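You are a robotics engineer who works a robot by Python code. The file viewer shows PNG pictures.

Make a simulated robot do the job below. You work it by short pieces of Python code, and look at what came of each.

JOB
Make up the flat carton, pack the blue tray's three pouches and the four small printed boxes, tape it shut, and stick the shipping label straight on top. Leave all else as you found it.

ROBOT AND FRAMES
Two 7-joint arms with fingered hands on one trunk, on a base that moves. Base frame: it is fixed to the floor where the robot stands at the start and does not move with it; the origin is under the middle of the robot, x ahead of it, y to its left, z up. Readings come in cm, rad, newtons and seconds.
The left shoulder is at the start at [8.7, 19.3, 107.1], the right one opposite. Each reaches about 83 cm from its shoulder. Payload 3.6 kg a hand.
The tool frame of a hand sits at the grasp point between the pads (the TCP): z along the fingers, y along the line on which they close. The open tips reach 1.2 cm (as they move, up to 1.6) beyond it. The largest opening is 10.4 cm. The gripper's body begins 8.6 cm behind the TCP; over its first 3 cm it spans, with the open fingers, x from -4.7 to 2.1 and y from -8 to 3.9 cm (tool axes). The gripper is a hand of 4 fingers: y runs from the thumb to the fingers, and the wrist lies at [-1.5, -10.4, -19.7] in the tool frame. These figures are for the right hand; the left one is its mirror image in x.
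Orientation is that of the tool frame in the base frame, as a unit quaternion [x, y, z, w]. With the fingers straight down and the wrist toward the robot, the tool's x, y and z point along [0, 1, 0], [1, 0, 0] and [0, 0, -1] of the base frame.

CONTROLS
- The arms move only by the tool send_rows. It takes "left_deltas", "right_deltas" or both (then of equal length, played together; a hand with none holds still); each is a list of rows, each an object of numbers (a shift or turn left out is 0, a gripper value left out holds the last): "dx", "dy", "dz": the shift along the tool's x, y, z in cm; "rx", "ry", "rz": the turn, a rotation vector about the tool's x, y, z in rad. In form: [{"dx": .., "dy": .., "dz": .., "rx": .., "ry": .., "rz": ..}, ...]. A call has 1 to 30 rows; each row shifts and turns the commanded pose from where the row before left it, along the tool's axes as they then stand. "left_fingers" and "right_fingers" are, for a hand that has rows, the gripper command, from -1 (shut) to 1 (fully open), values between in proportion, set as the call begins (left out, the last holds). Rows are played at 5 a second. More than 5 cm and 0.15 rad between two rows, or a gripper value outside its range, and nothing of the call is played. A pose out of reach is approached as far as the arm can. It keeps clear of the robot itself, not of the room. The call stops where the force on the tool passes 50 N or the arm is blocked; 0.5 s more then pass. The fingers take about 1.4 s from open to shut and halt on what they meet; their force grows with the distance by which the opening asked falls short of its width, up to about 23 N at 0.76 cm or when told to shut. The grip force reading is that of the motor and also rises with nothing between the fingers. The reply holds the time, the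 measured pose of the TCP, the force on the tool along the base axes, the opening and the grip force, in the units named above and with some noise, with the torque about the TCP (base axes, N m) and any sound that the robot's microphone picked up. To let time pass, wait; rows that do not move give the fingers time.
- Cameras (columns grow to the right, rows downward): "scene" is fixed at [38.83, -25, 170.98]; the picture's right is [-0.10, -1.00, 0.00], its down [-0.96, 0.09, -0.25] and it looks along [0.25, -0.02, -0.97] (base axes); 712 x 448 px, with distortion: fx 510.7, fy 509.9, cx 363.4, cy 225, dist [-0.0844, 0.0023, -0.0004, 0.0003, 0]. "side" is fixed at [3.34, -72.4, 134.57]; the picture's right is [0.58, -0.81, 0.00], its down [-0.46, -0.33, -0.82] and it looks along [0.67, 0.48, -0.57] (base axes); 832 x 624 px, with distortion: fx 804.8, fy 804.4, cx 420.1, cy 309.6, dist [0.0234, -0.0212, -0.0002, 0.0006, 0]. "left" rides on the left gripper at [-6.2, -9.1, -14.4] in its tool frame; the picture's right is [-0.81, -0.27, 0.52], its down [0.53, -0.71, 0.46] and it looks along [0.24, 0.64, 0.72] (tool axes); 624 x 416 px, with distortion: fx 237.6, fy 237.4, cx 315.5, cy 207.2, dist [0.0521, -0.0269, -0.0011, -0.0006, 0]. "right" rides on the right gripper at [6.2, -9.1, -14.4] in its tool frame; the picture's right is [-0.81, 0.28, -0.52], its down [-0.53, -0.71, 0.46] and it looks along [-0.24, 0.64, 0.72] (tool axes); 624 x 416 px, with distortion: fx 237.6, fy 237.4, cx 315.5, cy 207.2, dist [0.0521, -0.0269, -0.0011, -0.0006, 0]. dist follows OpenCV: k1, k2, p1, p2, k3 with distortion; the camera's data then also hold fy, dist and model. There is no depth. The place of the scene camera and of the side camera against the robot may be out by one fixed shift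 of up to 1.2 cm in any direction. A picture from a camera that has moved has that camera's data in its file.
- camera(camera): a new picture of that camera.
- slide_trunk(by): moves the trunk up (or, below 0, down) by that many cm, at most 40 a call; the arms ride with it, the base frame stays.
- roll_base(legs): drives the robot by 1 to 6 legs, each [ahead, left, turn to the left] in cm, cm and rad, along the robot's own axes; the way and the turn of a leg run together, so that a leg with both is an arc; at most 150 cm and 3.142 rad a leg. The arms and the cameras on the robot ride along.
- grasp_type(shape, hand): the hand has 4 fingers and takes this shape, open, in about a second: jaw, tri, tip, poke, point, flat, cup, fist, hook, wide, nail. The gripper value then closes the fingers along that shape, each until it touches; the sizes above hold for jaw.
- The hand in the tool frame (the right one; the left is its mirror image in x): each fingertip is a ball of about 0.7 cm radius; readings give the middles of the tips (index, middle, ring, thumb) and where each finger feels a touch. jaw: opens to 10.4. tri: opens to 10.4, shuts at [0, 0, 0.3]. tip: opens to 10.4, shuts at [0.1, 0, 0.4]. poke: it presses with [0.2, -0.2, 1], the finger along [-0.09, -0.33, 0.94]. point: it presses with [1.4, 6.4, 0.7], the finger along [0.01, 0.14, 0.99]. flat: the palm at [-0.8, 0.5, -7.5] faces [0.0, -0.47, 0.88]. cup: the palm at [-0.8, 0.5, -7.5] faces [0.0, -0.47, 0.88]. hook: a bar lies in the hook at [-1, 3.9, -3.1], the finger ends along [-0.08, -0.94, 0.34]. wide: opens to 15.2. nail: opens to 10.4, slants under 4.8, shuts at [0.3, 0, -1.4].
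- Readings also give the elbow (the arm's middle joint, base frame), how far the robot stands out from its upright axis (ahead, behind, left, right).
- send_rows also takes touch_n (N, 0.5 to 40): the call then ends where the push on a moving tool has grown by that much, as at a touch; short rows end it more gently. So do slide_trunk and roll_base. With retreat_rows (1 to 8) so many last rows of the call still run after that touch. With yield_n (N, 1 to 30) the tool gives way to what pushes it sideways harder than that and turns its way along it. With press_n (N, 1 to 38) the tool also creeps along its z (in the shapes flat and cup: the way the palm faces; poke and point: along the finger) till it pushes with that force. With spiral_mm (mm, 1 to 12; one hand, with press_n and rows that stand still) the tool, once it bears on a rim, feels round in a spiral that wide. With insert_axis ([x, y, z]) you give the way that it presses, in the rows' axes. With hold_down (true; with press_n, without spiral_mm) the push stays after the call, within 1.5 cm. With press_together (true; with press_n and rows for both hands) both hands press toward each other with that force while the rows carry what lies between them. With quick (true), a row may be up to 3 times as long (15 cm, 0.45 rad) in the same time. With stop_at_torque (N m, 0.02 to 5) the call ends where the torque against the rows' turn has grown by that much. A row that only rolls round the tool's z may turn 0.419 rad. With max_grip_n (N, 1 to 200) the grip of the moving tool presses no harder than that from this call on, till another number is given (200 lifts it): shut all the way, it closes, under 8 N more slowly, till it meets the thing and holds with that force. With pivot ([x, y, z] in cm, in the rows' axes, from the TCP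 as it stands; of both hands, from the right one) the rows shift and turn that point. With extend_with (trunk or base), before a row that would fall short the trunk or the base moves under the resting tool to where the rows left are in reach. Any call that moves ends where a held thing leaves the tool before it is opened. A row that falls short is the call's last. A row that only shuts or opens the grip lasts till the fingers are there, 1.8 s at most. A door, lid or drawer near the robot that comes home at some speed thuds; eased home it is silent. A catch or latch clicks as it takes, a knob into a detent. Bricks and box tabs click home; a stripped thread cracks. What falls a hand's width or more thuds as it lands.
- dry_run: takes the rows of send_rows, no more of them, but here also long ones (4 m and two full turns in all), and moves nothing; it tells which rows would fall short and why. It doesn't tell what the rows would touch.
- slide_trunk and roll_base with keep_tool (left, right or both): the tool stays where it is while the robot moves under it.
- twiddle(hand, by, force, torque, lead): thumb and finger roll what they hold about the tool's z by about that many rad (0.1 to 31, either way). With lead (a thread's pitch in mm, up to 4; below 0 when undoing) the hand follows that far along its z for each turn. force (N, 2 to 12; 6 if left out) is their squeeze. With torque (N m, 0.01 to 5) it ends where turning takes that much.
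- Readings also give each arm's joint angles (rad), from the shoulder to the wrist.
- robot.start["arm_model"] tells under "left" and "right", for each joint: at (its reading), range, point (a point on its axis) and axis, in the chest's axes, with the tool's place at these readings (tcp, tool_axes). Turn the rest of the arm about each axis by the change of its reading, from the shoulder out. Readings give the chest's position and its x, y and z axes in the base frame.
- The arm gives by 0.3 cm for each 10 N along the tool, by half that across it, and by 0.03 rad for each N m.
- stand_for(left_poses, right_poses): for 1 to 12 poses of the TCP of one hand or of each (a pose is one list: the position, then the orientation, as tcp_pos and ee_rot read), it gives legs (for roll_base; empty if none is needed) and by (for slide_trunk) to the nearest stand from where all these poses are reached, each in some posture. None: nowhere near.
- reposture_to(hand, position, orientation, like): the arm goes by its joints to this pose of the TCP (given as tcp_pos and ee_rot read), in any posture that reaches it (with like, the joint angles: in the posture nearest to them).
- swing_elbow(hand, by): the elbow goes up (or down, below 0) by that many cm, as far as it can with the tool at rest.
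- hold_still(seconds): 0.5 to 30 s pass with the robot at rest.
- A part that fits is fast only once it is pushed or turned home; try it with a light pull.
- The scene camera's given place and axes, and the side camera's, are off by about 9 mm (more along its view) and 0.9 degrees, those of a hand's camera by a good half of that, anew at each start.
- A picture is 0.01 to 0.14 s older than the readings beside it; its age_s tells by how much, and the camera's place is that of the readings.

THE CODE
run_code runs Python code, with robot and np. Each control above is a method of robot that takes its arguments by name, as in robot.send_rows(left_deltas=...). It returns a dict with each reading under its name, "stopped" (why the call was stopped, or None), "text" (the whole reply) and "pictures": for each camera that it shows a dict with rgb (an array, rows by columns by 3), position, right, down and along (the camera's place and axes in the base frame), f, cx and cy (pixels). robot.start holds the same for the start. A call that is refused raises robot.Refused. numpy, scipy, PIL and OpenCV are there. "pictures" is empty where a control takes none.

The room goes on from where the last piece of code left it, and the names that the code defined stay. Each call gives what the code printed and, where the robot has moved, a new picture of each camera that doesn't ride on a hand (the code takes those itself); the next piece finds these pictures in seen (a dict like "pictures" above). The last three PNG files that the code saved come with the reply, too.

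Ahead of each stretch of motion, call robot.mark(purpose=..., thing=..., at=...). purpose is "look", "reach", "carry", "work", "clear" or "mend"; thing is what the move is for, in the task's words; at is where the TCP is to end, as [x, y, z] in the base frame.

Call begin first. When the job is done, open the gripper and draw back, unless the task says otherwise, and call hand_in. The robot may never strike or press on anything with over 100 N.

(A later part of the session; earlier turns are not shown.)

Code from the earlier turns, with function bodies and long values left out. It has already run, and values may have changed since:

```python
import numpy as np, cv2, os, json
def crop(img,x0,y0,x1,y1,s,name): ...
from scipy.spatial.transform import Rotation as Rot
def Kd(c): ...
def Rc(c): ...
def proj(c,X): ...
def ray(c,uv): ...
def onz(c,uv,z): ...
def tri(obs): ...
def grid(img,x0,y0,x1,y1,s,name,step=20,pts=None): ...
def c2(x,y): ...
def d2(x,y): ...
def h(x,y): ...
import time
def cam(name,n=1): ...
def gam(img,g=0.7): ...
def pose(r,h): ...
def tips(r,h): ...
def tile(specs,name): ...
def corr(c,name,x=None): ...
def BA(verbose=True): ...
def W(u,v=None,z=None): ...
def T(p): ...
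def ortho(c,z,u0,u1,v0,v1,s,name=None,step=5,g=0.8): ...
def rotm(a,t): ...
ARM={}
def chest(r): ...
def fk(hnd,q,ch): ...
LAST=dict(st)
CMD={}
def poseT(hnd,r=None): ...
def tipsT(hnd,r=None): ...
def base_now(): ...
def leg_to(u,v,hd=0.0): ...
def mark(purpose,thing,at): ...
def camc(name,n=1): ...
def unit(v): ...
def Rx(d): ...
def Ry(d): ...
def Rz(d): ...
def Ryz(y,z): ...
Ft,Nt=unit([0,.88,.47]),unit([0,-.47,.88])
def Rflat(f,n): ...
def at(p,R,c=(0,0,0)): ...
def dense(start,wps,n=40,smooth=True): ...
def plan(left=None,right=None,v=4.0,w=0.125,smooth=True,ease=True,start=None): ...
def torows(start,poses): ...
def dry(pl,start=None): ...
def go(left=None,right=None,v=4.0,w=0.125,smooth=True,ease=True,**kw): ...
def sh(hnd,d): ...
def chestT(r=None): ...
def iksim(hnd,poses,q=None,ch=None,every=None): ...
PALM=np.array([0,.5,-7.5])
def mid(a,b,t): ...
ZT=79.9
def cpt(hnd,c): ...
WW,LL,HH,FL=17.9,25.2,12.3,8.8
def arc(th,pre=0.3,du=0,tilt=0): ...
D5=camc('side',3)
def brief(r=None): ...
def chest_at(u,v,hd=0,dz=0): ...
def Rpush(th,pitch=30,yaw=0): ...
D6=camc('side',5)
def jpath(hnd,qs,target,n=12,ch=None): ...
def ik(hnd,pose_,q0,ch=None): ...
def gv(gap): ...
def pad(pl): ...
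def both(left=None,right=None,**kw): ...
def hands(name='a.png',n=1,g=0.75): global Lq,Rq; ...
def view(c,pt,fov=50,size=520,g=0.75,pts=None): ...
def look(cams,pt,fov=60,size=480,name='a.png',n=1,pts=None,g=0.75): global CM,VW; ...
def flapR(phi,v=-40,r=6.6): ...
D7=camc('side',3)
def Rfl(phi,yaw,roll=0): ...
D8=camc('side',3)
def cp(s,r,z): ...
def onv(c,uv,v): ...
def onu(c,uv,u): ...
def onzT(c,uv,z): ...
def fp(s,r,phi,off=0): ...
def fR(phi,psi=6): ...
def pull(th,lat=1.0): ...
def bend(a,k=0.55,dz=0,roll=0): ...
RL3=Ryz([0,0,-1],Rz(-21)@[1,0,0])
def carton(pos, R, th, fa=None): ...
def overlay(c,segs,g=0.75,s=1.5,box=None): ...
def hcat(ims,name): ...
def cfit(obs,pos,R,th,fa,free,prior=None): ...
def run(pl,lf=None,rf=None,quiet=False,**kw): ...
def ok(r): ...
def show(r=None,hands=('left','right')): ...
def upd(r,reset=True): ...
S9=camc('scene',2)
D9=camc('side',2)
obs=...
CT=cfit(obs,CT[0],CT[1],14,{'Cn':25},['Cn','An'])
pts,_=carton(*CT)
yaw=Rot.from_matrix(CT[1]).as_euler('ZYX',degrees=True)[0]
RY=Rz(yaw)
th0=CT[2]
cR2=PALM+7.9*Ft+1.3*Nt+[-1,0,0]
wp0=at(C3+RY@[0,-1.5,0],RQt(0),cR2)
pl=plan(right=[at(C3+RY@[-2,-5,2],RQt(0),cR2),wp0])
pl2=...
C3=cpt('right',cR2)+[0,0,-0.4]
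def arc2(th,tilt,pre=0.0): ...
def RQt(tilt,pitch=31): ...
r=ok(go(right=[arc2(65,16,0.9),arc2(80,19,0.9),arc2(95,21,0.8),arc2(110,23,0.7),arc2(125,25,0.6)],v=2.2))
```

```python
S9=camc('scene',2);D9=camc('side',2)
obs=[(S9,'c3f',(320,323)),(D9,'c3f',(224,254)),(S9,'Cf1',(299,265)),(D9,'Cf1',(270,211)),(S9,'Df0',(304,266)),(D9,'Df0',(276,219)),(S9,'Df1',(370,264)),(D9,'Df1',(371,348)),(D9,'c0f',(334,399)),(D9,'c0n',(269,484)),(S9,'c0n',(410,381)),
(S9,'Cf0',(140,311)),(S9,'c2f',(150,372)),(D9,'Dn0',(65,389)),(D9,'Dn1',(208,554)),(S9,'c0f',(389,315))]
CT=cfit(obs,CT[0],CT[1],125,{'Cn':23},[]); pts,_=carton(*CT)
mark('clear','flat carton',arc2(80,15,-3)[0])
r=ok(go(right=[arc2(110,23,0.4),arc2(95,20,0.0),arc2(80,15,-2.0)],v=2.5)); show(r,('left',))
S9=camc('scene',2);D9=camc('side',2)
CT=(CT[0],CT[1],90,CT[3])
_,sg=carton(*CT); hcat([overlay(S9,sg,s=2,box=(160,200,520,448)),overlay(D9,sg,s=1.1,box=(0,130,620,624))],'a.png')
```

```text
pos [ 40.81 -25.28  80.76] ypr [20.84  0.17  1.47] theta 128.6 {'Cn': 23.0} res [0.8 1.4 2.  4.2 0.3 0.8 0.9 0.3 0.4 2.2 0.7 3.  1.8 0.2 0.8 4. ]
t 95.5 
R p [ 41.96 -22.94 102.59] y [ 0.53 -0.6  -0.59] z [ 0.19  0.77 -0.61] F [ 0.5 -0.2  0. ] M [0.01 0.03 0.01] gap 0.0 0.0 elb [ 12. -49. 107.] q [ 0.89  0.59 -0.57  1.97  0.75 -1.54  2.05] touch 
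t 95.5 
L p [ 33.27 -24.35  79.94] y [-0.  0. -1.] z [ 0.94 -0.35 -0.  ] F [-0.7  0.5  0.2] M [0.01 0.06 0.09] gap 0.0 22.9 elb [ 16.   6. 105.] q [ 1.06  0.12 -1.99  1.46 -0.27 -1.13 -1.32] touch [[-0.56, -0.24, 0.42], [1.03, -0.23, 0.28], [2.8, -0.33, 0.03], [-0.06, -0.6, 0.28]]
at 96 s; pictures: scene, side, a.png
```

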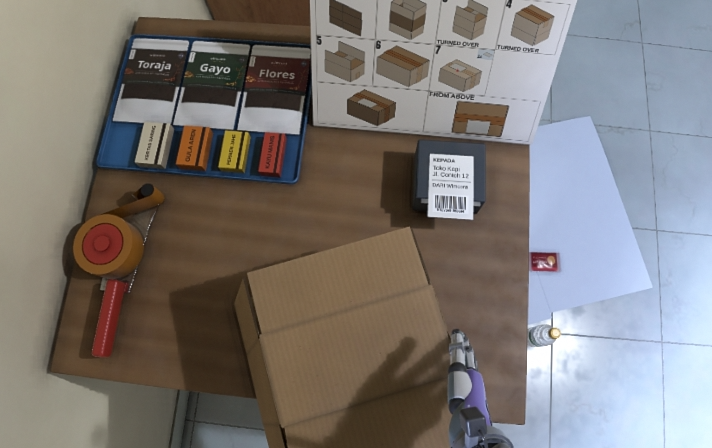

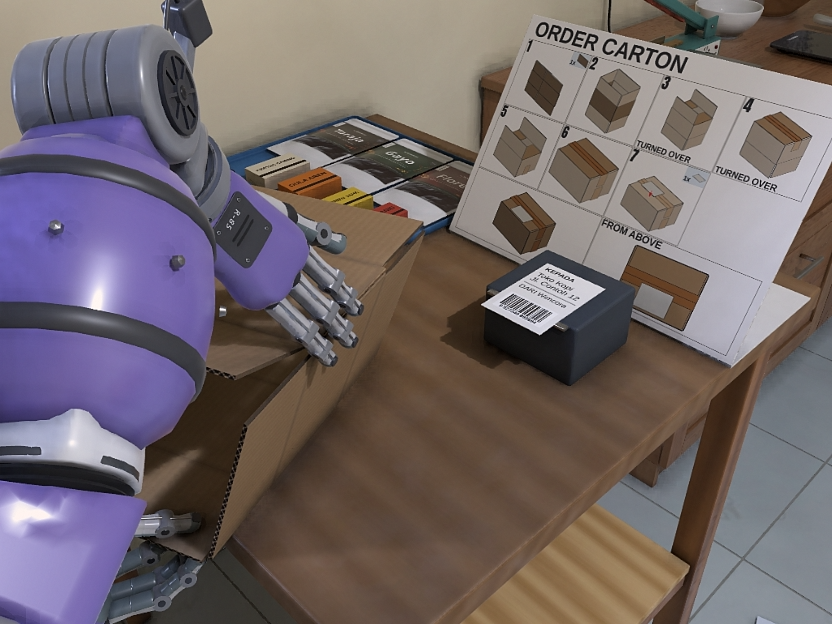

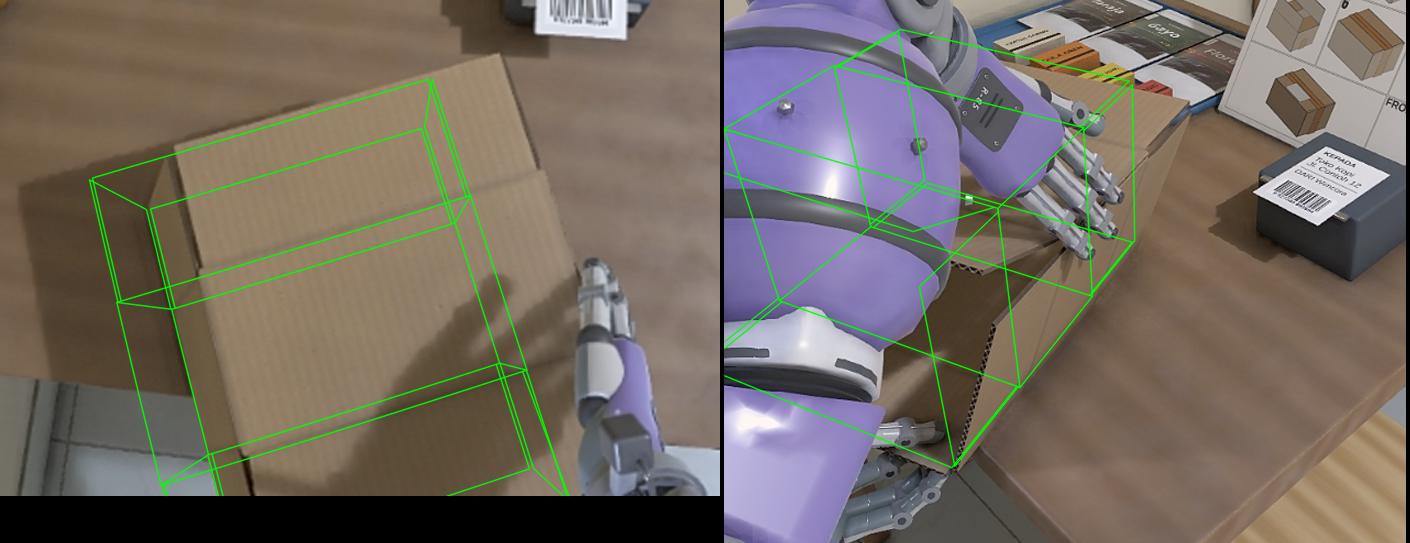

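```python
obs=[(S9,'c3f',(431,285)),(D9,'c3f',(386,268)),(S9,'Cf1',(409,227)),(D9,'Cf1',(423,222)),(S9,'Cf0',(247,272)),(S9,'c2f',(259,335)),(S9,'c2n',(282,428)),(D9,'Dn0',(246,424)),(D9,'Dn1',(211,557)),(S9,'Bf0',(235,304))]
CT=cfit(obs,CT[0],CT[1],73,{'Cn':23},[]); pts,_=carton(*CT)
yaw=Rot.from_matrix(CT[1]).as_euler('ZYX',degrees=True)[0]; RY=Rz(yaw); c0=CT[0]*[1,1,0]+[0,0,80.5]
def RQt(tilt,pitch=31): return RY@Rx(-tilt)@Rz(-8)@Ry(-pitch)@Rflat([0,0,-1],[0,1,0])
def arc3(th,tilt,pre=0.0,X=2.3):
    t=np.radians(th); d=unit([0,LL+WW*np.cos(t),-WW*np.sin(t)])
    return at(c0+RY@(np.array([X,-WW*np.cos(t),WW*np.sin(t)])+pre*d),RQt(tilt),cR2)
print(RY.T@(cpt('right',cR2)-c0))
wps=[arc3(80,18,0.8),arc3(95,21,0.8),arc3(110,24,0.7),arc3(127,28,0.6),arc3(143,32,0.4)]
pl=plan(right=wps,v=2.6); dry(pl)
mark('work','flat carton',wps[-1][0])
r=ok(run(pl)); show(r,('left',))
S9=camc('scene',2);D9=camc('side',2)
_,sg=carton(CT[0],CT[1],150,CT[3]); hcat([overlay(S9,sg,s=2,box=(110,200,470,448)),overlay(D9,sg,s=1.1,box=(0,130,620,624))],'a.png')
```

```text
pos [ 41.02 -25.32  80.65] ypr [20.32 -0.1   1.66] theta 72.4 {'Cn': 23.0} res [1.4 0.9 2.3 1.4 3.9 2.  1.3 1.  3.4 2.7]
[ 1.51 -4.78 18.9 ]
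every row is in reach
  off right [ 0.46 -0.66  0.7 ] 0.065
t 98.2 
R p [35.26 -4.94 92.59] y [ 0.65 -0.7  -0.3 ] z [ 0.21  0.55 -0.81] F [ 1.6 -9.4 16.8] M [-1.73 -0.85 -0.32] gap 0.0 0.0 elb [ 14. -35. 104.] q [ 0.9   0.15 -1.13  1.81  0.12 -1.68  2.23] touch [[1.09, 9.74, -2.44], [-0.94, 11.0, -2.37], [-3.1, 10.38, -3.0], None]
t 98.2 
L p [ 33.21 -24.35  80.05] y [-0.  0. -1.] z [ 0.94 -0.35 -0.  ] F [1.2 4.4 0.8] M [-0.02  0.06  0.09] gap 0.0 23.2 elb [ 16.   6. 105.] q [ 1.06  0.12 -1.99  1.45 -0.27 -1.13 -1.31] touch [[-0.58, -0.26, 0.28], [0.98, -0.29, 0.2], [2.75, -0.32, 0.01], [0.01, -0.59, 0.27]]
at 98 s; pictures: scene, side, a.png
```

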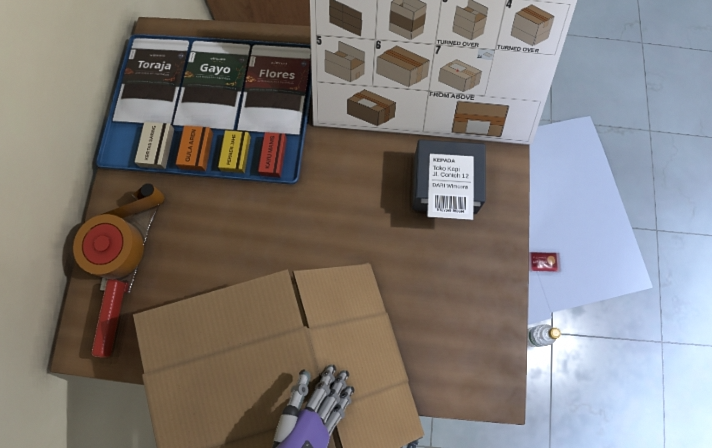

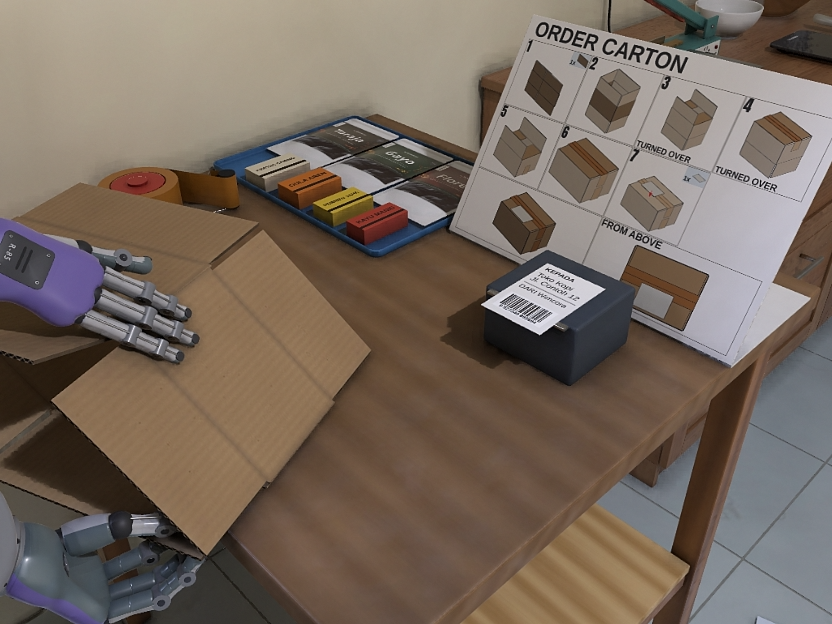

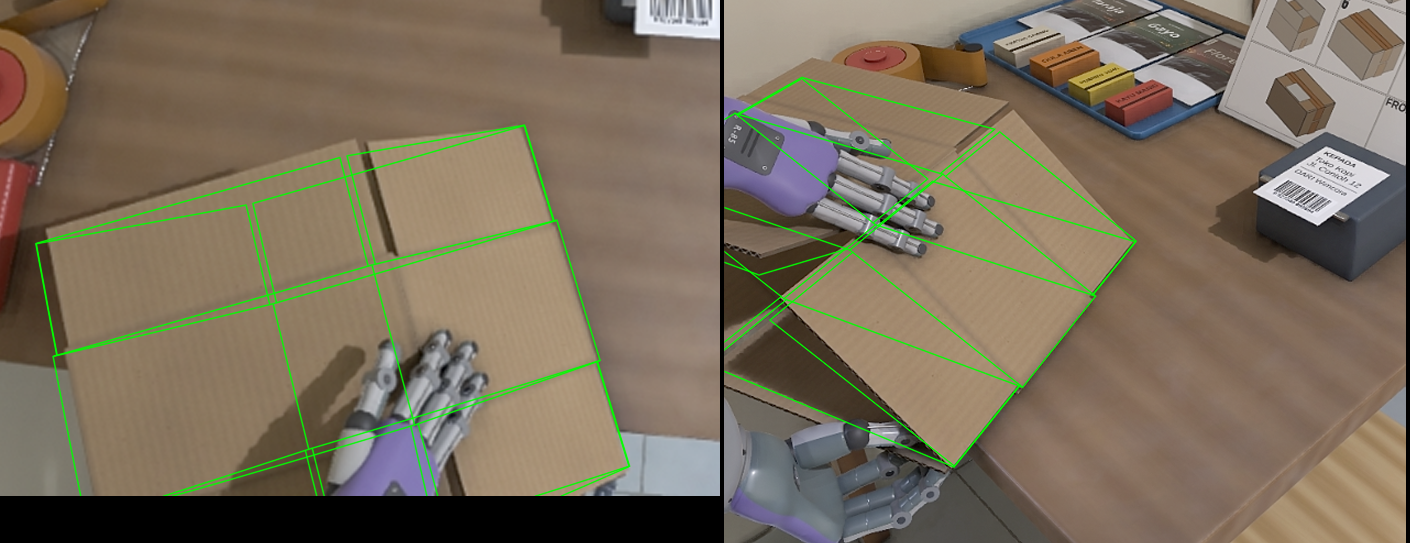

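```python
mark('clear','flat carton',arc3(70,12,-3)[0])
r=ok(go(right=[arc3(122,27,0.0),arc3(100,22,-0.3),arc3(82,17,-1.5),arc3(70,10,-4.5)],v=3.2)); show(r,('left',))
S9=camc('scene',2);D9=camc('side',2)
_,sg=carton(CT[0],CT[1],80,CT[3]); hcat([overlay(S9,sg,s=2,box=(160,200,520,448)),overlay(D9,sg,s=1.1,box=(0,130,620,624))],'a.png')
```

```text
t 100.9 
R p [ 43.78 -28.27 103.33] y [ 0.59 -0.48 -0.65] z [ 0.08  0.84 -0.54] F [-0.2  0.2 -0.1] M [-0.   -0.05 -0.02] gap 9.61 0.2 elb [ 11. -52. 109.] q [ 0.89  0.68 -0.45  1.79  1.03 -1.43  1.75] touch 
t 100.9 
L p [ 33.12 -24.59  80.13] y [-0.  0. -1.] z [ 0.94 -0.35 -0.  ] F [ 0.1 -0.7  0. ] M [-0.03  0.01  0.08] gap 0.0 23.3 elb [ 16.   6. 105.] q [ 1.06  0.12 -1.99  1.46 -0.27 -1.13 -1.32] touch [[-0.62, -0.26, 0.33], [1.04, -0.3, 0.19], [2.64, -0.41, -0.05], [-0.04, -0.61, 0.32]]
at 101 s; pictures: scene, side, a.png
```

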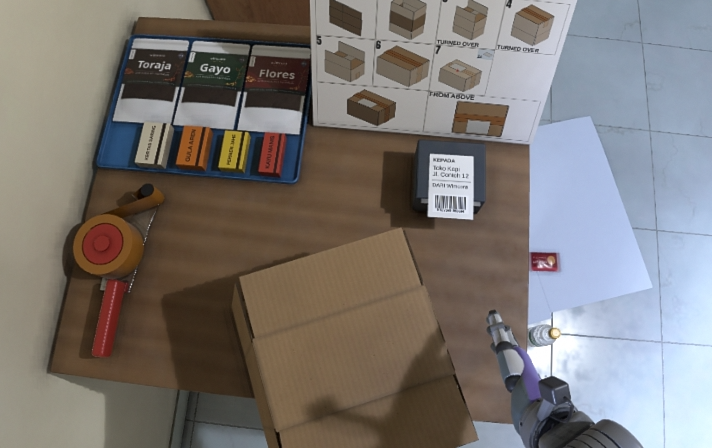

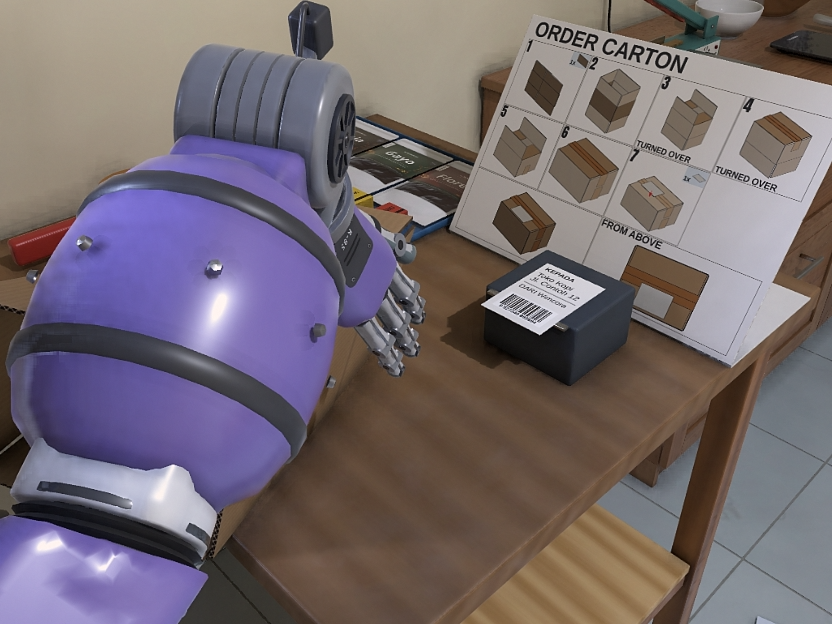

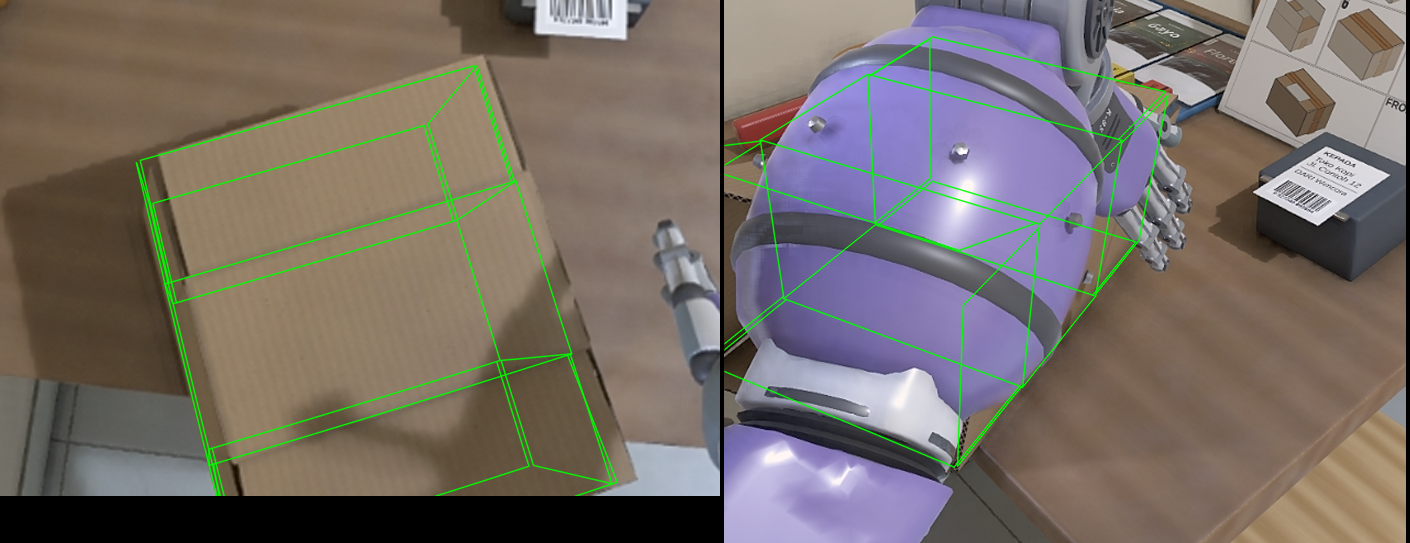

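```python
S10=camc('scene',8); D10=camc('side',1)
def avg(cs): 
    c=dict(cs[0]); c['rgb']=np.mean([x['rgb'].astype(float) for x in cs],0).astype(np.uint8); return c
DG=avg([D6,D7,D8,D5]); 
grid(gam(S10['rgb'],0.6),65,170,175,370,6,'a.png',10)
grid(gam(DG['rgb'],0.6),0,155,250,275,5.5,'b.png',10)
tile([(gam(S10['rgb'],0.55),120,175,170,215,14,10,None),(gam(DG['rgb'],0.55),195,158,245,215,10,10,None)],'c.png')
```

```text
at 101 s; pictures: a.png, b.png, c.png
```

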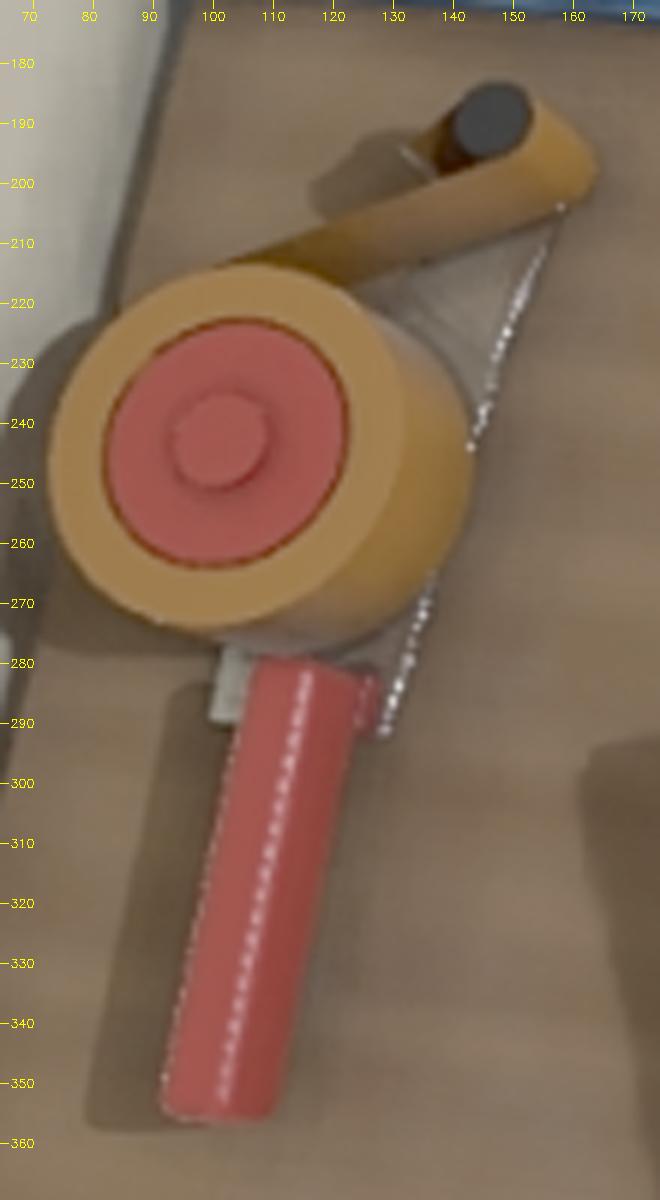

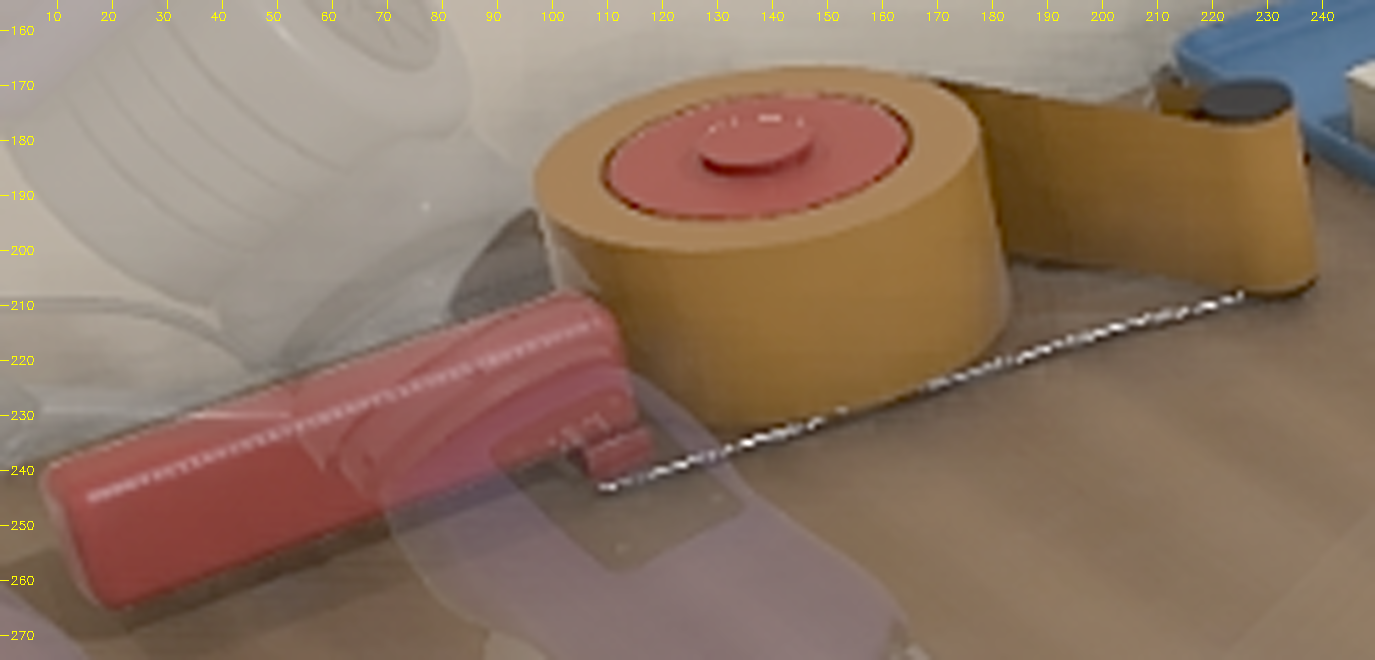

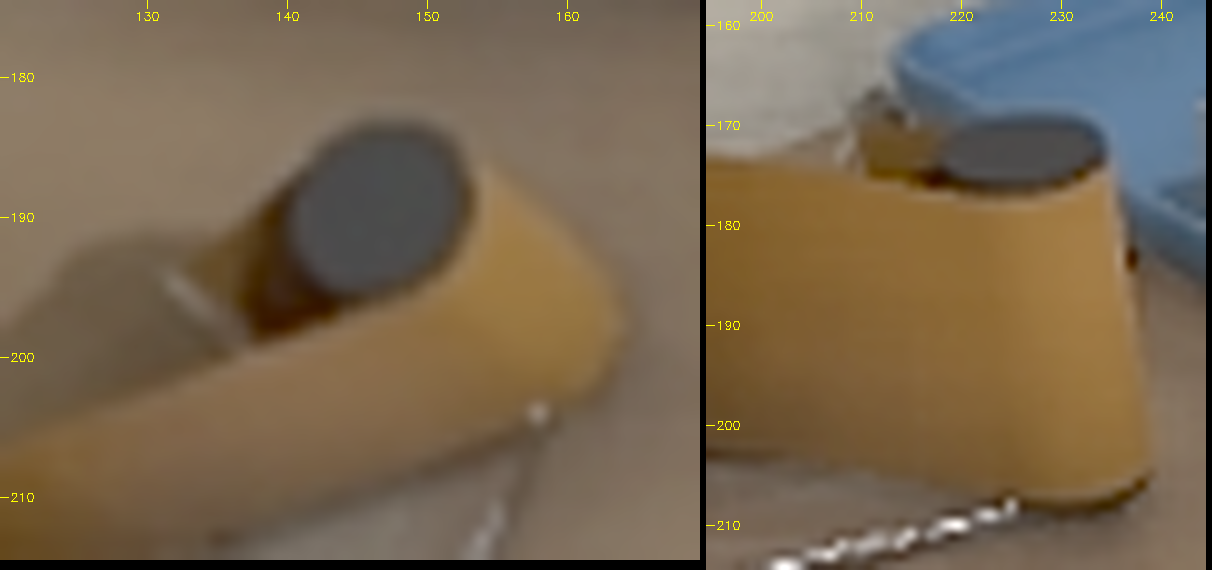

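```python
pp={'roller top':[(S10,(146.6,189.3)),(DG,(225.8,172.8))],'roll top':[(S10,(101.8,243.6)),(DG,(137.3,183.2))],'blade top':[(S10,(131.5,194.3)),(DG,(209.5,169))],
'plate near R':[(S10,(128.6,291.8)),(DG,(108.5,243.4))],'plate far R':[(S10,(158,204)),(DG,(225,208))],'handle hl tail':[(S10,(101.3,354)),(DG,(15.5,244.8))],'handle hl head':[(S10,(116.3,281.5)),(DG,(108,213))]}
G={}
for k,o in pp.items():
    X_,e=tri(o); G[k]=T(X_); print(k,G[k],e)
zt=G['roller top'][2]
for k,uv in {'roller L':(140,190.5),'roller R':(153.2,188),'tab end':(132.5,193.3),'tab start':(141.5,185.6),'blade':(131.5,194.3),'roll L':(72.5,247),'roll R':(131.5,240),'roll far':(105,213.5),'roll near':(98,273.8),'tape tangent':(100,214.2),'tape at roller':(149,195.5)}.items(): print(k,onzT(S10,uv,zt))
for k,uv in {'plate nL':(99.5,290),'plate fL':(102,277.5),'roller bottom R':(164,197.5)}.items(): print(k,onzT(S10,uv,80.3))
for z in(82,83,84,85): print(z,[onzT(S10,uv,z)[:2] for uv in((91.3,353),(110,355),(106.5,280),(123.5,284))],[onzT(DG,uv,z)[:2] for uv in((7,241),(19,265.5),(102,207.5))])
ortho(S10,zt,36,76,18,40,26,'a.png',step=2,g=0.6);
```

```text
roller top [70.24 22.93 85.47] [0.05 0.05]
roll top [59.96 29.36 85.24] [0.03 0.03]
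blade top [69.16 25.44 85.6 ] [0. 0.]
plate near R [52.42 25.42 80.3 ] [0.09 0.09]
plate far R [69.1  22.68 80.41] [0.07 0.07]
handle hl tail [41.37 26.43 84.23] [0.01 0.01]
handle hl head [53.63 26.05 84.19] [0.1 0.1]
roller L [70.   24.08 85.47]
roller R [70.6  21.73 85.47]
tab end [69.4  25.36 85.47]
tab start [70.93 23.97 85.47]
blade [69.2  25.51 85.47]
roll L [58.98 34.5  85.47]
roll R [60.94 23.95 85.47]
roll far [65.38 29.72 85.47]
roll near [54.64 28.86 85.47]
tape tangent [65.2  30.63 85.47]
tape at roller [69.17 22.25 85.47]
plate nL [52.41 30.9  80.3 ]
plate fL [54.7  30.86 80.3 ]
roller bottom R [70.52 21.76 80.3 ]
82 [array([41.31, 29.44]), array([41.28, 26.  ]), array([54.11, 29.  ]), array([53.63, 25.72])] [array([42.25, 32.53]), array([40.69, 25.31]), array([55.51, 32.47])]
83 [array([41.34, 28.89]), array([41.3, 25.5]), array([53.99, 28.46]), array([53.52, 25.22])] [array([41.71, 30.56]), array([40.18, 23.48]), array([54.71, 30.5 ])]
84 [array([41.36, 28.35]), array([41.33, 25.  ]), array([53.87, 27.92]), array([53.4 , 24.72])] [array([41.17, 28.59]), array([39.67, 21.64]), array([53.92, 28.53])]
85 [array([41.39, 27.81]), array([41.35, 24.49]), array([53.75, 27.39]), array([53.29, 24.22])] [array([40.64, 26.61]), array([39.16, 19.81]), array([53.13, 26.55])]
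at 101 s; pictures: a.png
```

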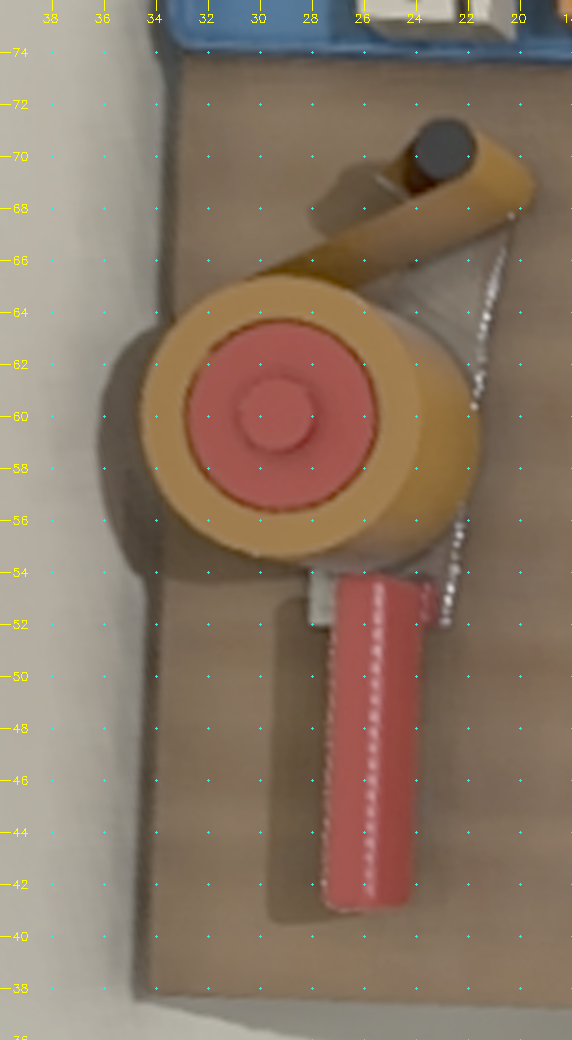

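```python
obs=[(S10,'c3f',(425,287)),(S10,'Cf1',(402,227)),(S10,'Cf0',(238,277)),(S10,'c2f',(252,340)),(S10,'c2n',(277,433)),(S10,'c3n',(456,375)),(S10,'Cn1',(478,440)),(S10,'Bf0',(232,306)),(D10,'Dn1',(211,557))]
CT=cfit(obs,CT[0],CT[1],77,{'Cn':23},[],prior=lambda p,pos,R,th,fa:np.r_[(pos-[41,-25.3,80.65])/0.3,Rot.from_matrix(R).as_euler('ZYX',degrees=True)[1:]-[0,1.5]]); pts,_=carton(*CT)
yaw=Rot.from_matrix(CT[1]).as_euler('ZYX',degrees=True)[0]; RY=Rz(yaw); th=76.0; c0=CT[0]*[1,1,0]+[0,0,80.1]
cen0=c0+RY@[HH/2,LL/2-WW/2*np.cos(np.radians(th)),WW/2*np.sin(np.radians(th))]; print('centre',cen0,yaw)
cFL={'left':PALM+10*Ft+1.1*Nt+[1,0,0],'right':PALM+10*Ft+1.25*Nt+[-1,0,0]}
def wallhand(hnd,cen,Rb,half,p0,lean=0,toe=7,off=(0,0,0)):
    sg=1 if hnd=='left' else -1
    R=Rb@Rx(lean)@Ry(p0)@Rz(-sg*toe)@Rflat([1,0,0],[0,-sg,0])
    return at(cen+Rb@(np.array([0,sg*half,0])+off),R,cFL[hnd])
P0={'left':15,'right':-8}; lean=90-th
def hold(cen,Rb,half): return {k:wallhand(k,cen,Rb,half,P0[k],lean) for k in P0}
cen1=np.array([52,-12,ZT+FL+HH/2+0.1]); yaw1=25
def standpath(half,cenA=None):
    cenA=cen0 if cenA is None else cenA; out=[]
    for p,t in((0,0),(12,0.08),(30,0.28),(50,0.55),(70,0.83),(90,1.0)):
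        a=np.radians(p); z=ZT+15*np.sin(a)+8.9*np.cos(a)+(1.8 if p>0 else 1.0)
        c=cenA*(1-t)+cen1*t; c[2]=z; out.append(hold(c,Rz(yaw+(yaw1-yaw)*t)@Ry(p),half))
    return out
RLq=hold(cen0,RY,12.7)['left'][1]
Lw=[(np.array([26.5,-21.5,80.8]),Rz(-5)@RL3),(np.array([19.5,-7,85]),mid(RL3,RLq,0.55)),(np.array([22,2,89]),RLq)]
Rw=hold(cen0+[-10.5,0,0],RY,12.7+6.5)['right']
plA=both(left=Lw,right=[(Rw[0]+[4,-3,6],mid(CMD['right'][1],Rw[1],0.6)),Rw]); dry(plA)
ch2=chest_at(1.2,-14.2); sp=standpath(12.3)
for k in P0:
    o=iksim(k,plA[k],every=100); s0=(plA[k][-1][0]+[10.5,0,0],plA[k][-1][1])
    pl=plan(**{k:[hold(cen0,RY,12.7)[k]]+[s[k] for s in sp]},start={k:s0}); iksim(k,pl[k],o[-1][0],ch2,every=4)
```

```text
pos [ 40.81 -25.27  80.55] ypr [21.19 -0.02  1.82] theta 75.2 {'Cn': 23.0} res [1.6 4.7 4.2 2.4 1.4 1.4 3.1 0.8 1.1]
centre [ 42.77 -13.32  88.78] 21.19361593224578
every row is in reach
l 0 [ 1.06  0.15 -2.01  1.52 -0.3  -1.16 -1.31] err 0.0 elb [ 15.   7. 105.] wr [ 12. -18.  91.]
l 15 [ 1.04  1.03 -2.22  2.16 -1.02 -1.42 -2.65] err 0.0 elb [  5.  31. 114.] wr [ 2.  9. 95.]
l 0 [ 1.04  0.97 -2.21  2.17 -0.99 -1.47 -2.69] err 0.0 elb [ 17.  30. 113.] wr [12.  7. 96.]
l 4 [ 1.33  0.68 -2.25  2.42 -0.49 -1.7  -2.78] err 0.0 elb [ 26.  23. 114.] wr [ 15.  -2. 105.]
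l 8 [ 1.97  0.89 -2.15  2.51  0.48 -1.13 -2.73] err 1.9 elb [ 26.  28. 129.] wr [ 26.   1. 119.]
l 12 [ 2.25  0.9  -2.23  2.1   1.63 -0.69 -3.  ] err 10.8 elb [ 25.  28. 135.] wr [ 39.   6. 124.]
l 16 [ 1.21  0.76 -0.88  1.6   1.67 -1.52 -3.  ] err 18.1 elb [ 25.  25. 115.] wr [ 50.  10. 120.]
r 0 [ 0.8   0.72 -0.41  1.83  1.04 -1.35  1.71] err 0.0 elb [  9. -53. 108.] wr [ 33. -41. 118.]
r 15 [ 0.24  0.23  0.14  1.11  2.25 -1.31 -0.41] err 0.0 elb [ -4. -41.  98.] wr [ 20. -48.  83.]
r 0 [ 0.21  0.21  0.13  1.16  2.23 -1.28 -0.42] err 0.0 elb [  6. -40.  97.] wr [ 30. -46.  83.]
r 4 [ 0.01  0.39 -0.05  1.85  1.91 -0.74  0.3 ] err 0.0 elb [  0. -45.  99.] wr [ 29. -42.  96.]
r 8 [ 0.44  0.74 -0.32  2.05  1.29 -0.83  1.6 ] err 0.0 elb [ 11. -54. 105.] wr [ 36. -40. 112.]
r 12 [ 1.    0.6  -0.56  1.69  1.32 -1.38  1.91] err 0.0 elb [ 24. -50. 110.] wr [ 48. -37. 120.]
r 15 [ 1.23  0.43 -0.69  1.3   1.34 -1.59  1.92] err 0.0 elb [ 30. -45. 113.] wr [ 55. -34. 121.]
at 101 s; pictures: scene, side
```

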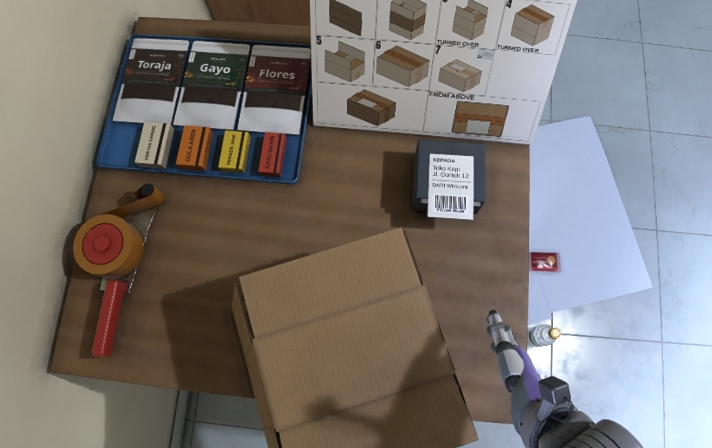

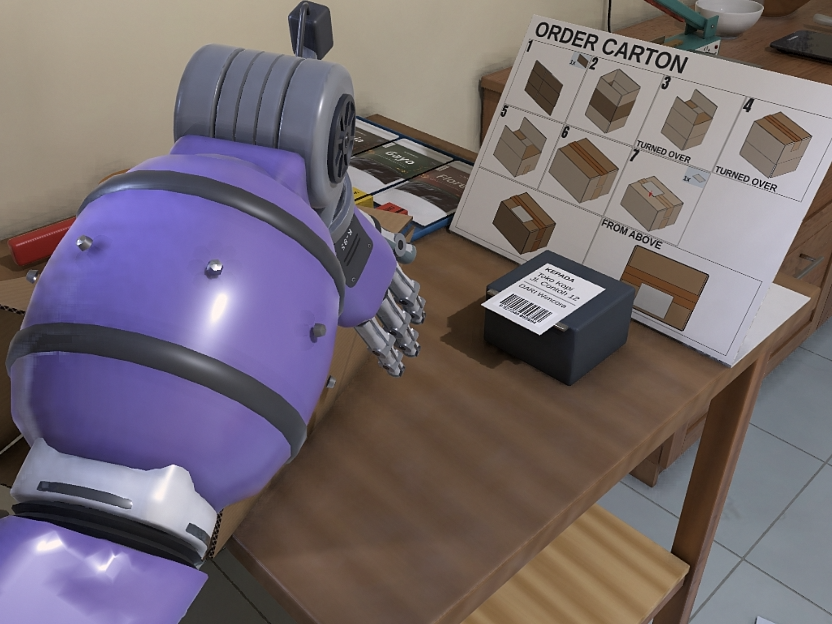

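```python
def pk1(a,p,q):
    p=p-a*(a@p); q=q-a*(a@q); return np.arctan2(a@np.cross(p,q),p@q)
def dec3(a1,a2,a3,R):
    # R = rot(a1,t1) rot(a2,t2) rot(a3,t3)
    p=a3; q=R@a3; c=a1@a2; al=(c*(a2@p)-a1@q)/(c*c-1); be=(c*(a1@q)-a2@p)/(c*c-1); cr=np.cross(a1,a2)
    g2=(1-al*al-be*be-2*al*be*c)/(cr@cr); out=[]
    for sg in(1,-1):
        z=al*a1+be*a2+sg*np.sqrt(max(g2,0))*cr; t2=pk1(a2,p,z); t1=pk1(a1,z,q)
        R3=(rotm(a1,t1)@rotm(a2,t2)).T@R; x=unit(np.cross(a3,a2)); out.append((t1,t2,pk1(a3,x,R3@x)))
    return out
wrap=lambda x:(np.array(x)+np.pi)%(2*np.pi)-np.pi
SW=np.radians(np.arange(-60,151,6))
def allik(hnd,pose_,ch):
    # returns Q[swivel,branch,7], elbow[swivel,3], wrist; swivel 0 = elbow down, + = outward
    a=ARM[hnd]; p=ch[1].T@(pose_[0]-ch[0]); R=ch[1].T@pose_[1]; s,e0,w0=a['pt'][1],a['pt'][3],a['pt'][5]; Rg=R@a['R'].T; w=p+Rg@(w0-a['tcp']); d=np.linalg.norm(w-s)
    if 'tab' not in a:
        qs=np.linspace(0.035,2.75,300); a['tab']=(qs,np.array([np.linalg.norm(e0+rotm(a['ax'][3],x-a['q0'][3])@(w0-e0)-s) for x in qs]))
    qs,ds=a['tab']; i0=np.argmax(ds); over=max(0,d-ds.max()); q4=np.interp(-d,-ds[i0:],qs[i0:]); R4=rotm(a['ax'][3],q4-a['q0'][3]); w1=e0+R4@(w0-e0)
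    n0=unit(w1-s); m0=unit((e0-s)-n0*(n0@(e0-s))); F0=np.column_stack([n0,m0,np.cross(n0,m0)])
    n=unit(w-s); ref=ch[1].T@unit([-0.45,0,-1.]); dn=unit(ref-n*(n@ref)); out=np.cross(n,dn)*(1 if hnd=='left' else -1)
    Q=np.zeros((len(SW),2,7)); E=np.zeros((len(SW),3))
    for i,sw in enumerate(SW):
        m=dn*np.cos(sw)+out*np.sin(sw); R3=np.column_stack([n,m,np.cross(n,m)])@F0.T
        c=[wrap(np.array(t)+a['q0'][:3]-[0.9,1.08,0])+[0.9,1.08,0] for t in dec3(*a['ax'][:3],R3)]
        c=max(c,key=lambda x:np.minimum(x-a['rng'][:3,0],a['rng'][:3,1]-x).min())
        ws=sorted([wrap(np.array(t)+a['q0'][4:]) for t in dec3(*a['ax'][4:],(R3@R4).T@Rg)],key=lambda x:x[1])
        for b in(0,1): Q[i,b]=np.r_[c,q4,ws[b]]
        E[i]=ch[0]+ch[1]@(s+R3@(e0-s))
    return Q,E,ch[0]+ch[1]@w,over
def segd(P_,a,b):
    t=np.clip((P_-a)@(b-a)/((b-a)@(b-a)),0,1); return np.linalg.norm(P_-(a+t[...,None]*(b-a)),axis=-1)
def margins(hnd,Q,E,w,over,ch):
    rg=ARM[hnd]['rng']; m=np.minimum(Q-rg[:,0],rg[:,1]-Q); m[...,3]=np.minimum((rg[3,1]-Q[...,3]),(Q[...,3]-0.3))*2; m=m.min(-1)-over
    F=E[:,None]+np.linspace(0,1,5)[:,None]*(w-E)[:,None]; rad=np.array([6.5,6.5,6.8,6.5,5])
    body=(segd(F,ch[0]-8*ch[1][:,2],ch[0]-50*ch[1][:,2])-14.3-rad).min(1)
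    wall=(38.0-0.03*(F[...,0]-30)-F[...,1]-rad).min(1); tab=np.where(F[...,0]>30,F[...,2]-rad-ZT-1,50).min(1)
    return np.minimum(m,(np.minimum(np.minimum(body,wall),tab)/12+0.1)[:,None])
def bestpath(hnd,poses,ch,branch=None,verbose=True,q0=None):
    chs=ch if isinstance(ch,list) else [ch]*len(poses)
    A=[allik(hnd,p,c) for p,c in zip(poses,chs)]; M=[margins(hnd,*a,c).reshape(-1) for a,c in zip(A,chs)]; Qs=[a[0].reshape(-1,7) for a in A]
    cost=lambda m:np.exp(-np.clip(m,-2,1)*8)
    C=cost(M[0]); back=[]
    if branch is not None: C=C+np.where(np.arange(len(C))%2==branch,0,1e9)
    if q0 is not None: C=C+20*((Qs[0]-q0)**2).sum(1)
    for i in range(1,len(A)):
        dq=np.abs(Qs[i][:,None]-Qs[i-1][None]); tr=(dq**2).sum(-1)*0.3+np.where(dq.max(-1)>1.3,1e6,0)
        tot=C[None]+tr; back.append(tot.argmin(1)); C=tot.min(1)+cost(M[i])
    j=C.argmin(); idx=[j]
    for b in back[::-1]: j=b[j]; idx.append(j)
    idx=idx[::-1]; Q=np.array([q[j] for q,j in zip(Qs,idx)]); mm=np.array([m[j] for m,j in zip(M,idx)]); E=np.array([a[1][j//2] for a,j in zip(A,idx)])
    if verbose:
        print(hnd,'cost %.1f minmargin %.2f'%(C.min(),mm.min()))
        for i in sorted(set(np.linspace(0,len(Q)-1,int(verbose) if verbose>1 else 4).astype(int))): print('  ',i,Q[i],'sw',round(np.degrees(SW[idx[i]//2])),'m %.2f'%mm[i],'elb',E[i].round(0),'wr',A[i][2].round(0))
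    return Q,mm,C.min(),E
for k in P0:
    Q,E,w,ov=allik(k,poseT(k),chestT()); d=np.abs(Q-LAST[k+'_joint angles']).max(-1); i=np.unravel_index(d.argmin(),d.shape); print(k,Q[i],np.degrees(SW[i[0]]),d.min())
for k in P0:
    pl=plan(**{k:[s[k] for s in sp]},start={k:hold(cen0,RY,12.7)[k]})[k]
    for b in(0,1): bestpath(k,pl,ch2,b)
```

```text
left [ 1.06  0.12 -1.98  1.45 -0.27 -1.13 -1.33] 96.00000000000001 0.010968116992706722
right [ 0.89  0.67 -0.44  1.79  1.02 -1.44  1.75] 42.0 0.010722035435905941
left cost 10.2 minmargin -0.14
   0 [-0.04  0.62 -0.88  2.23 -0.99 -0.93  2.81] sw 42 m 0.20 elb [ -2.  22. 102.] wr [14. -3. 99.]
   4 [ 0.41  0.65 -0.69  2.58  0.15 -1.55  2.53] sw 48 m -0.14 elb [ 10.  22. 102.] wr [ 22.  -0. 116.]
   8 [ 0.84  0.67 -0.53  2.24  1.01 -1.68  2.67] sw 48 m 0.33 elb [ 21.  23. 108.] wr [ 36.   4. 123.]
   13 [ 1.23  0.73 -0.88  1.55  1.67 -1.53  2.51] sw 60 m 0.48 elb [ 26.  24. 115.] wr [ 51.  10. 120.]
left cost 101.7 minmargin -0.35
   0 [ 0.05  0.68 -0.99  2.23  2.15  1.01 -0.27] sw 48 m 0.29 elb [  1.  23. 102.] wr [14. -3. 99.]
   4 [ 0.05 -0.05 -0.24  2.58  3.13  1.6  -1.43] sw 0 m -0.27 elb [ 1.  3. 97.] wr [ 22.  -0. 116.]
   8 [ 0.76 -0.65  0.4   2.24  2.75  2.23 -1.95] sw -42 m -0.25 elb [ 19. -13. 107.] wr [ 36.   4. 123.]
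   13 [ 1.26 -0.52  0.93  1.55  2.54  2.33 -1.87] sw -60 m -0.32 elb [ 29.  -8. 114.] wr [ 51.  10. 120.]
right cost 0.4 minmargin 0.63
   0 [ 0.84  0.82 -1.7   1.38 -2.23 -1.11 -1.48] sw 102 m 0.63 elb [ 17. -54. 108.] wr [ 28. -42.  84.]
   4 [ 0.96  1.17 -1.4   2.02 -1.97 -0.2  -1.37] sw 90 m 0.89 elb [ 14. -61. 117.] wr [ 31. -41. 104.]
   8 [ 1.24  1.03 -1.2   1.94 -1.63  0.63 -1.23] sw 78 m 1.15 elb [ 20. -59. 118.] wr [ 41. -39. 116.]
   13 [ 1.55  0.61 -1.32  1.3  -1.36  1.24 -1.22] sw 78 m 0.77 elb [ 31. -49. 121.] wr [ 55. -34. 121.]
right cost 0.4 minmargin 0.77
   0 [ 0.65  0.82 -1.39  1.38  0.7   1.01  1.77] sw 90 m 1.00 elb [ 14. -54. 106.] wr [ 28. -42.  84.]
   4 [ 0.96  1.17 -1.4   2.02  1.17  0.2   1.77] sw 90 m 0.99 elb [ 14. -61. 117.] wr [ 31. -41. 104.]
   8 [ 1.24  1.03 -1.2   1.94  1.52 -0.63  1.92] sw 78 m 1.09 elb [ 20. -59. 118.] wr [ 41. -39. 116.]
   13 [ 1.55  0.61 -1.32  1.3   1.78 -1.24  1.92] sw 78 m 0.77 elb [ 31. -49. 121.] wr [ 55. -34. 121.]
at 101 s; pictures: none, as the robot has not moved
```

```python
def chest_m(u,v,hd=0,dz=0):
    z=128.17+dz; t=(z-108.19)/19.98; x=6.92+t*(1.37-6.92)+0.32; pit=34.25+t*(15.33-34.25); R=Rz(hd)
    return np.array([u,v,0])+R@[x,-0.18,z],R@Ry(pit)
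print(chest_m(*base_now()[0])[0],chestT()[0])
def spath(hnd,p0,cen1,yaw1):
    out=[]
    for p,t in((0,0),(15,0.12),(30,0.32),(45,0.55),(60,0.75),(75,0.9),(90,1.0)):
        a=np.radians(p); z=ZT+15*np.sin(a)+8.9*np.cos(a)+(1.8 if p>0 else 0)
        c=cen0*(1-t)+np.array([cen1[0],cen1[1],0])*t; c[2]=z; out.append(wallhand(hnd,c,Rz(yaw+(yaw1-yaw)*t)@Ry(p),12.4,p0,lean))
    return out
import itertools
t=time.time()
for base in((-9.3,-14.3,0,0),(-4,-14.3,0,0),(-3,-16,12,0),(0,-20,15,0)):
  for c1,y1 in(((50.5,-12),22),):
    s=''
    for hnd,p0s in(('left',(-10,10,30)),('right',(-20,-8,5))):
        for p0 in p0s:
            rs=[bestpath(hnd,spath(hnd,p0,c1,y1),chest_m(*base),b,False)[1].min() for b in(0,1)]
            s+=' %s%d:%.2f/%.2f'%(hnd[0],p0,*rs)
    print(base,s)
print(time.time()-t)
```

```text
[ -7.61 -14.46 128.17] [ -7.92 -14.19 128.37]
(-9.3, -14.3, 0, 0)  l-10:-0.15/0.24 l10:0.41/-0.34 l30:-2.78/-2.78 r-20:-0.80/-0.80 r-8:0.45/0.68 r5:-4.08/-4.08
(-4, -14.3, 0, 0)  l-10:-0.21/0.12 l10:0.11/-0.51 l30:0.17/-0.26 r-20:0.55/0.62 r-8:0.72/0.72 r5:0.36/0.41
(-3, -16, 12, 0)  l-10:-0.10/0.26 l10:0.28/-0.25 l30:-0.71/-0.71 r-20:0.44/0.68 r-8:0.42/0.66 r5:0.69/0.69
(0, -20, 15, 0)  l-10:0.10/0.18 l10:0.14/-0.08 l30:0.18/-0.20 r-20:0.38/0.55 r-8:0.38/0.51 r5:0.38/0.44
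30.272642374038696
at 101 s; pictures: none, as the robot has not moved
```

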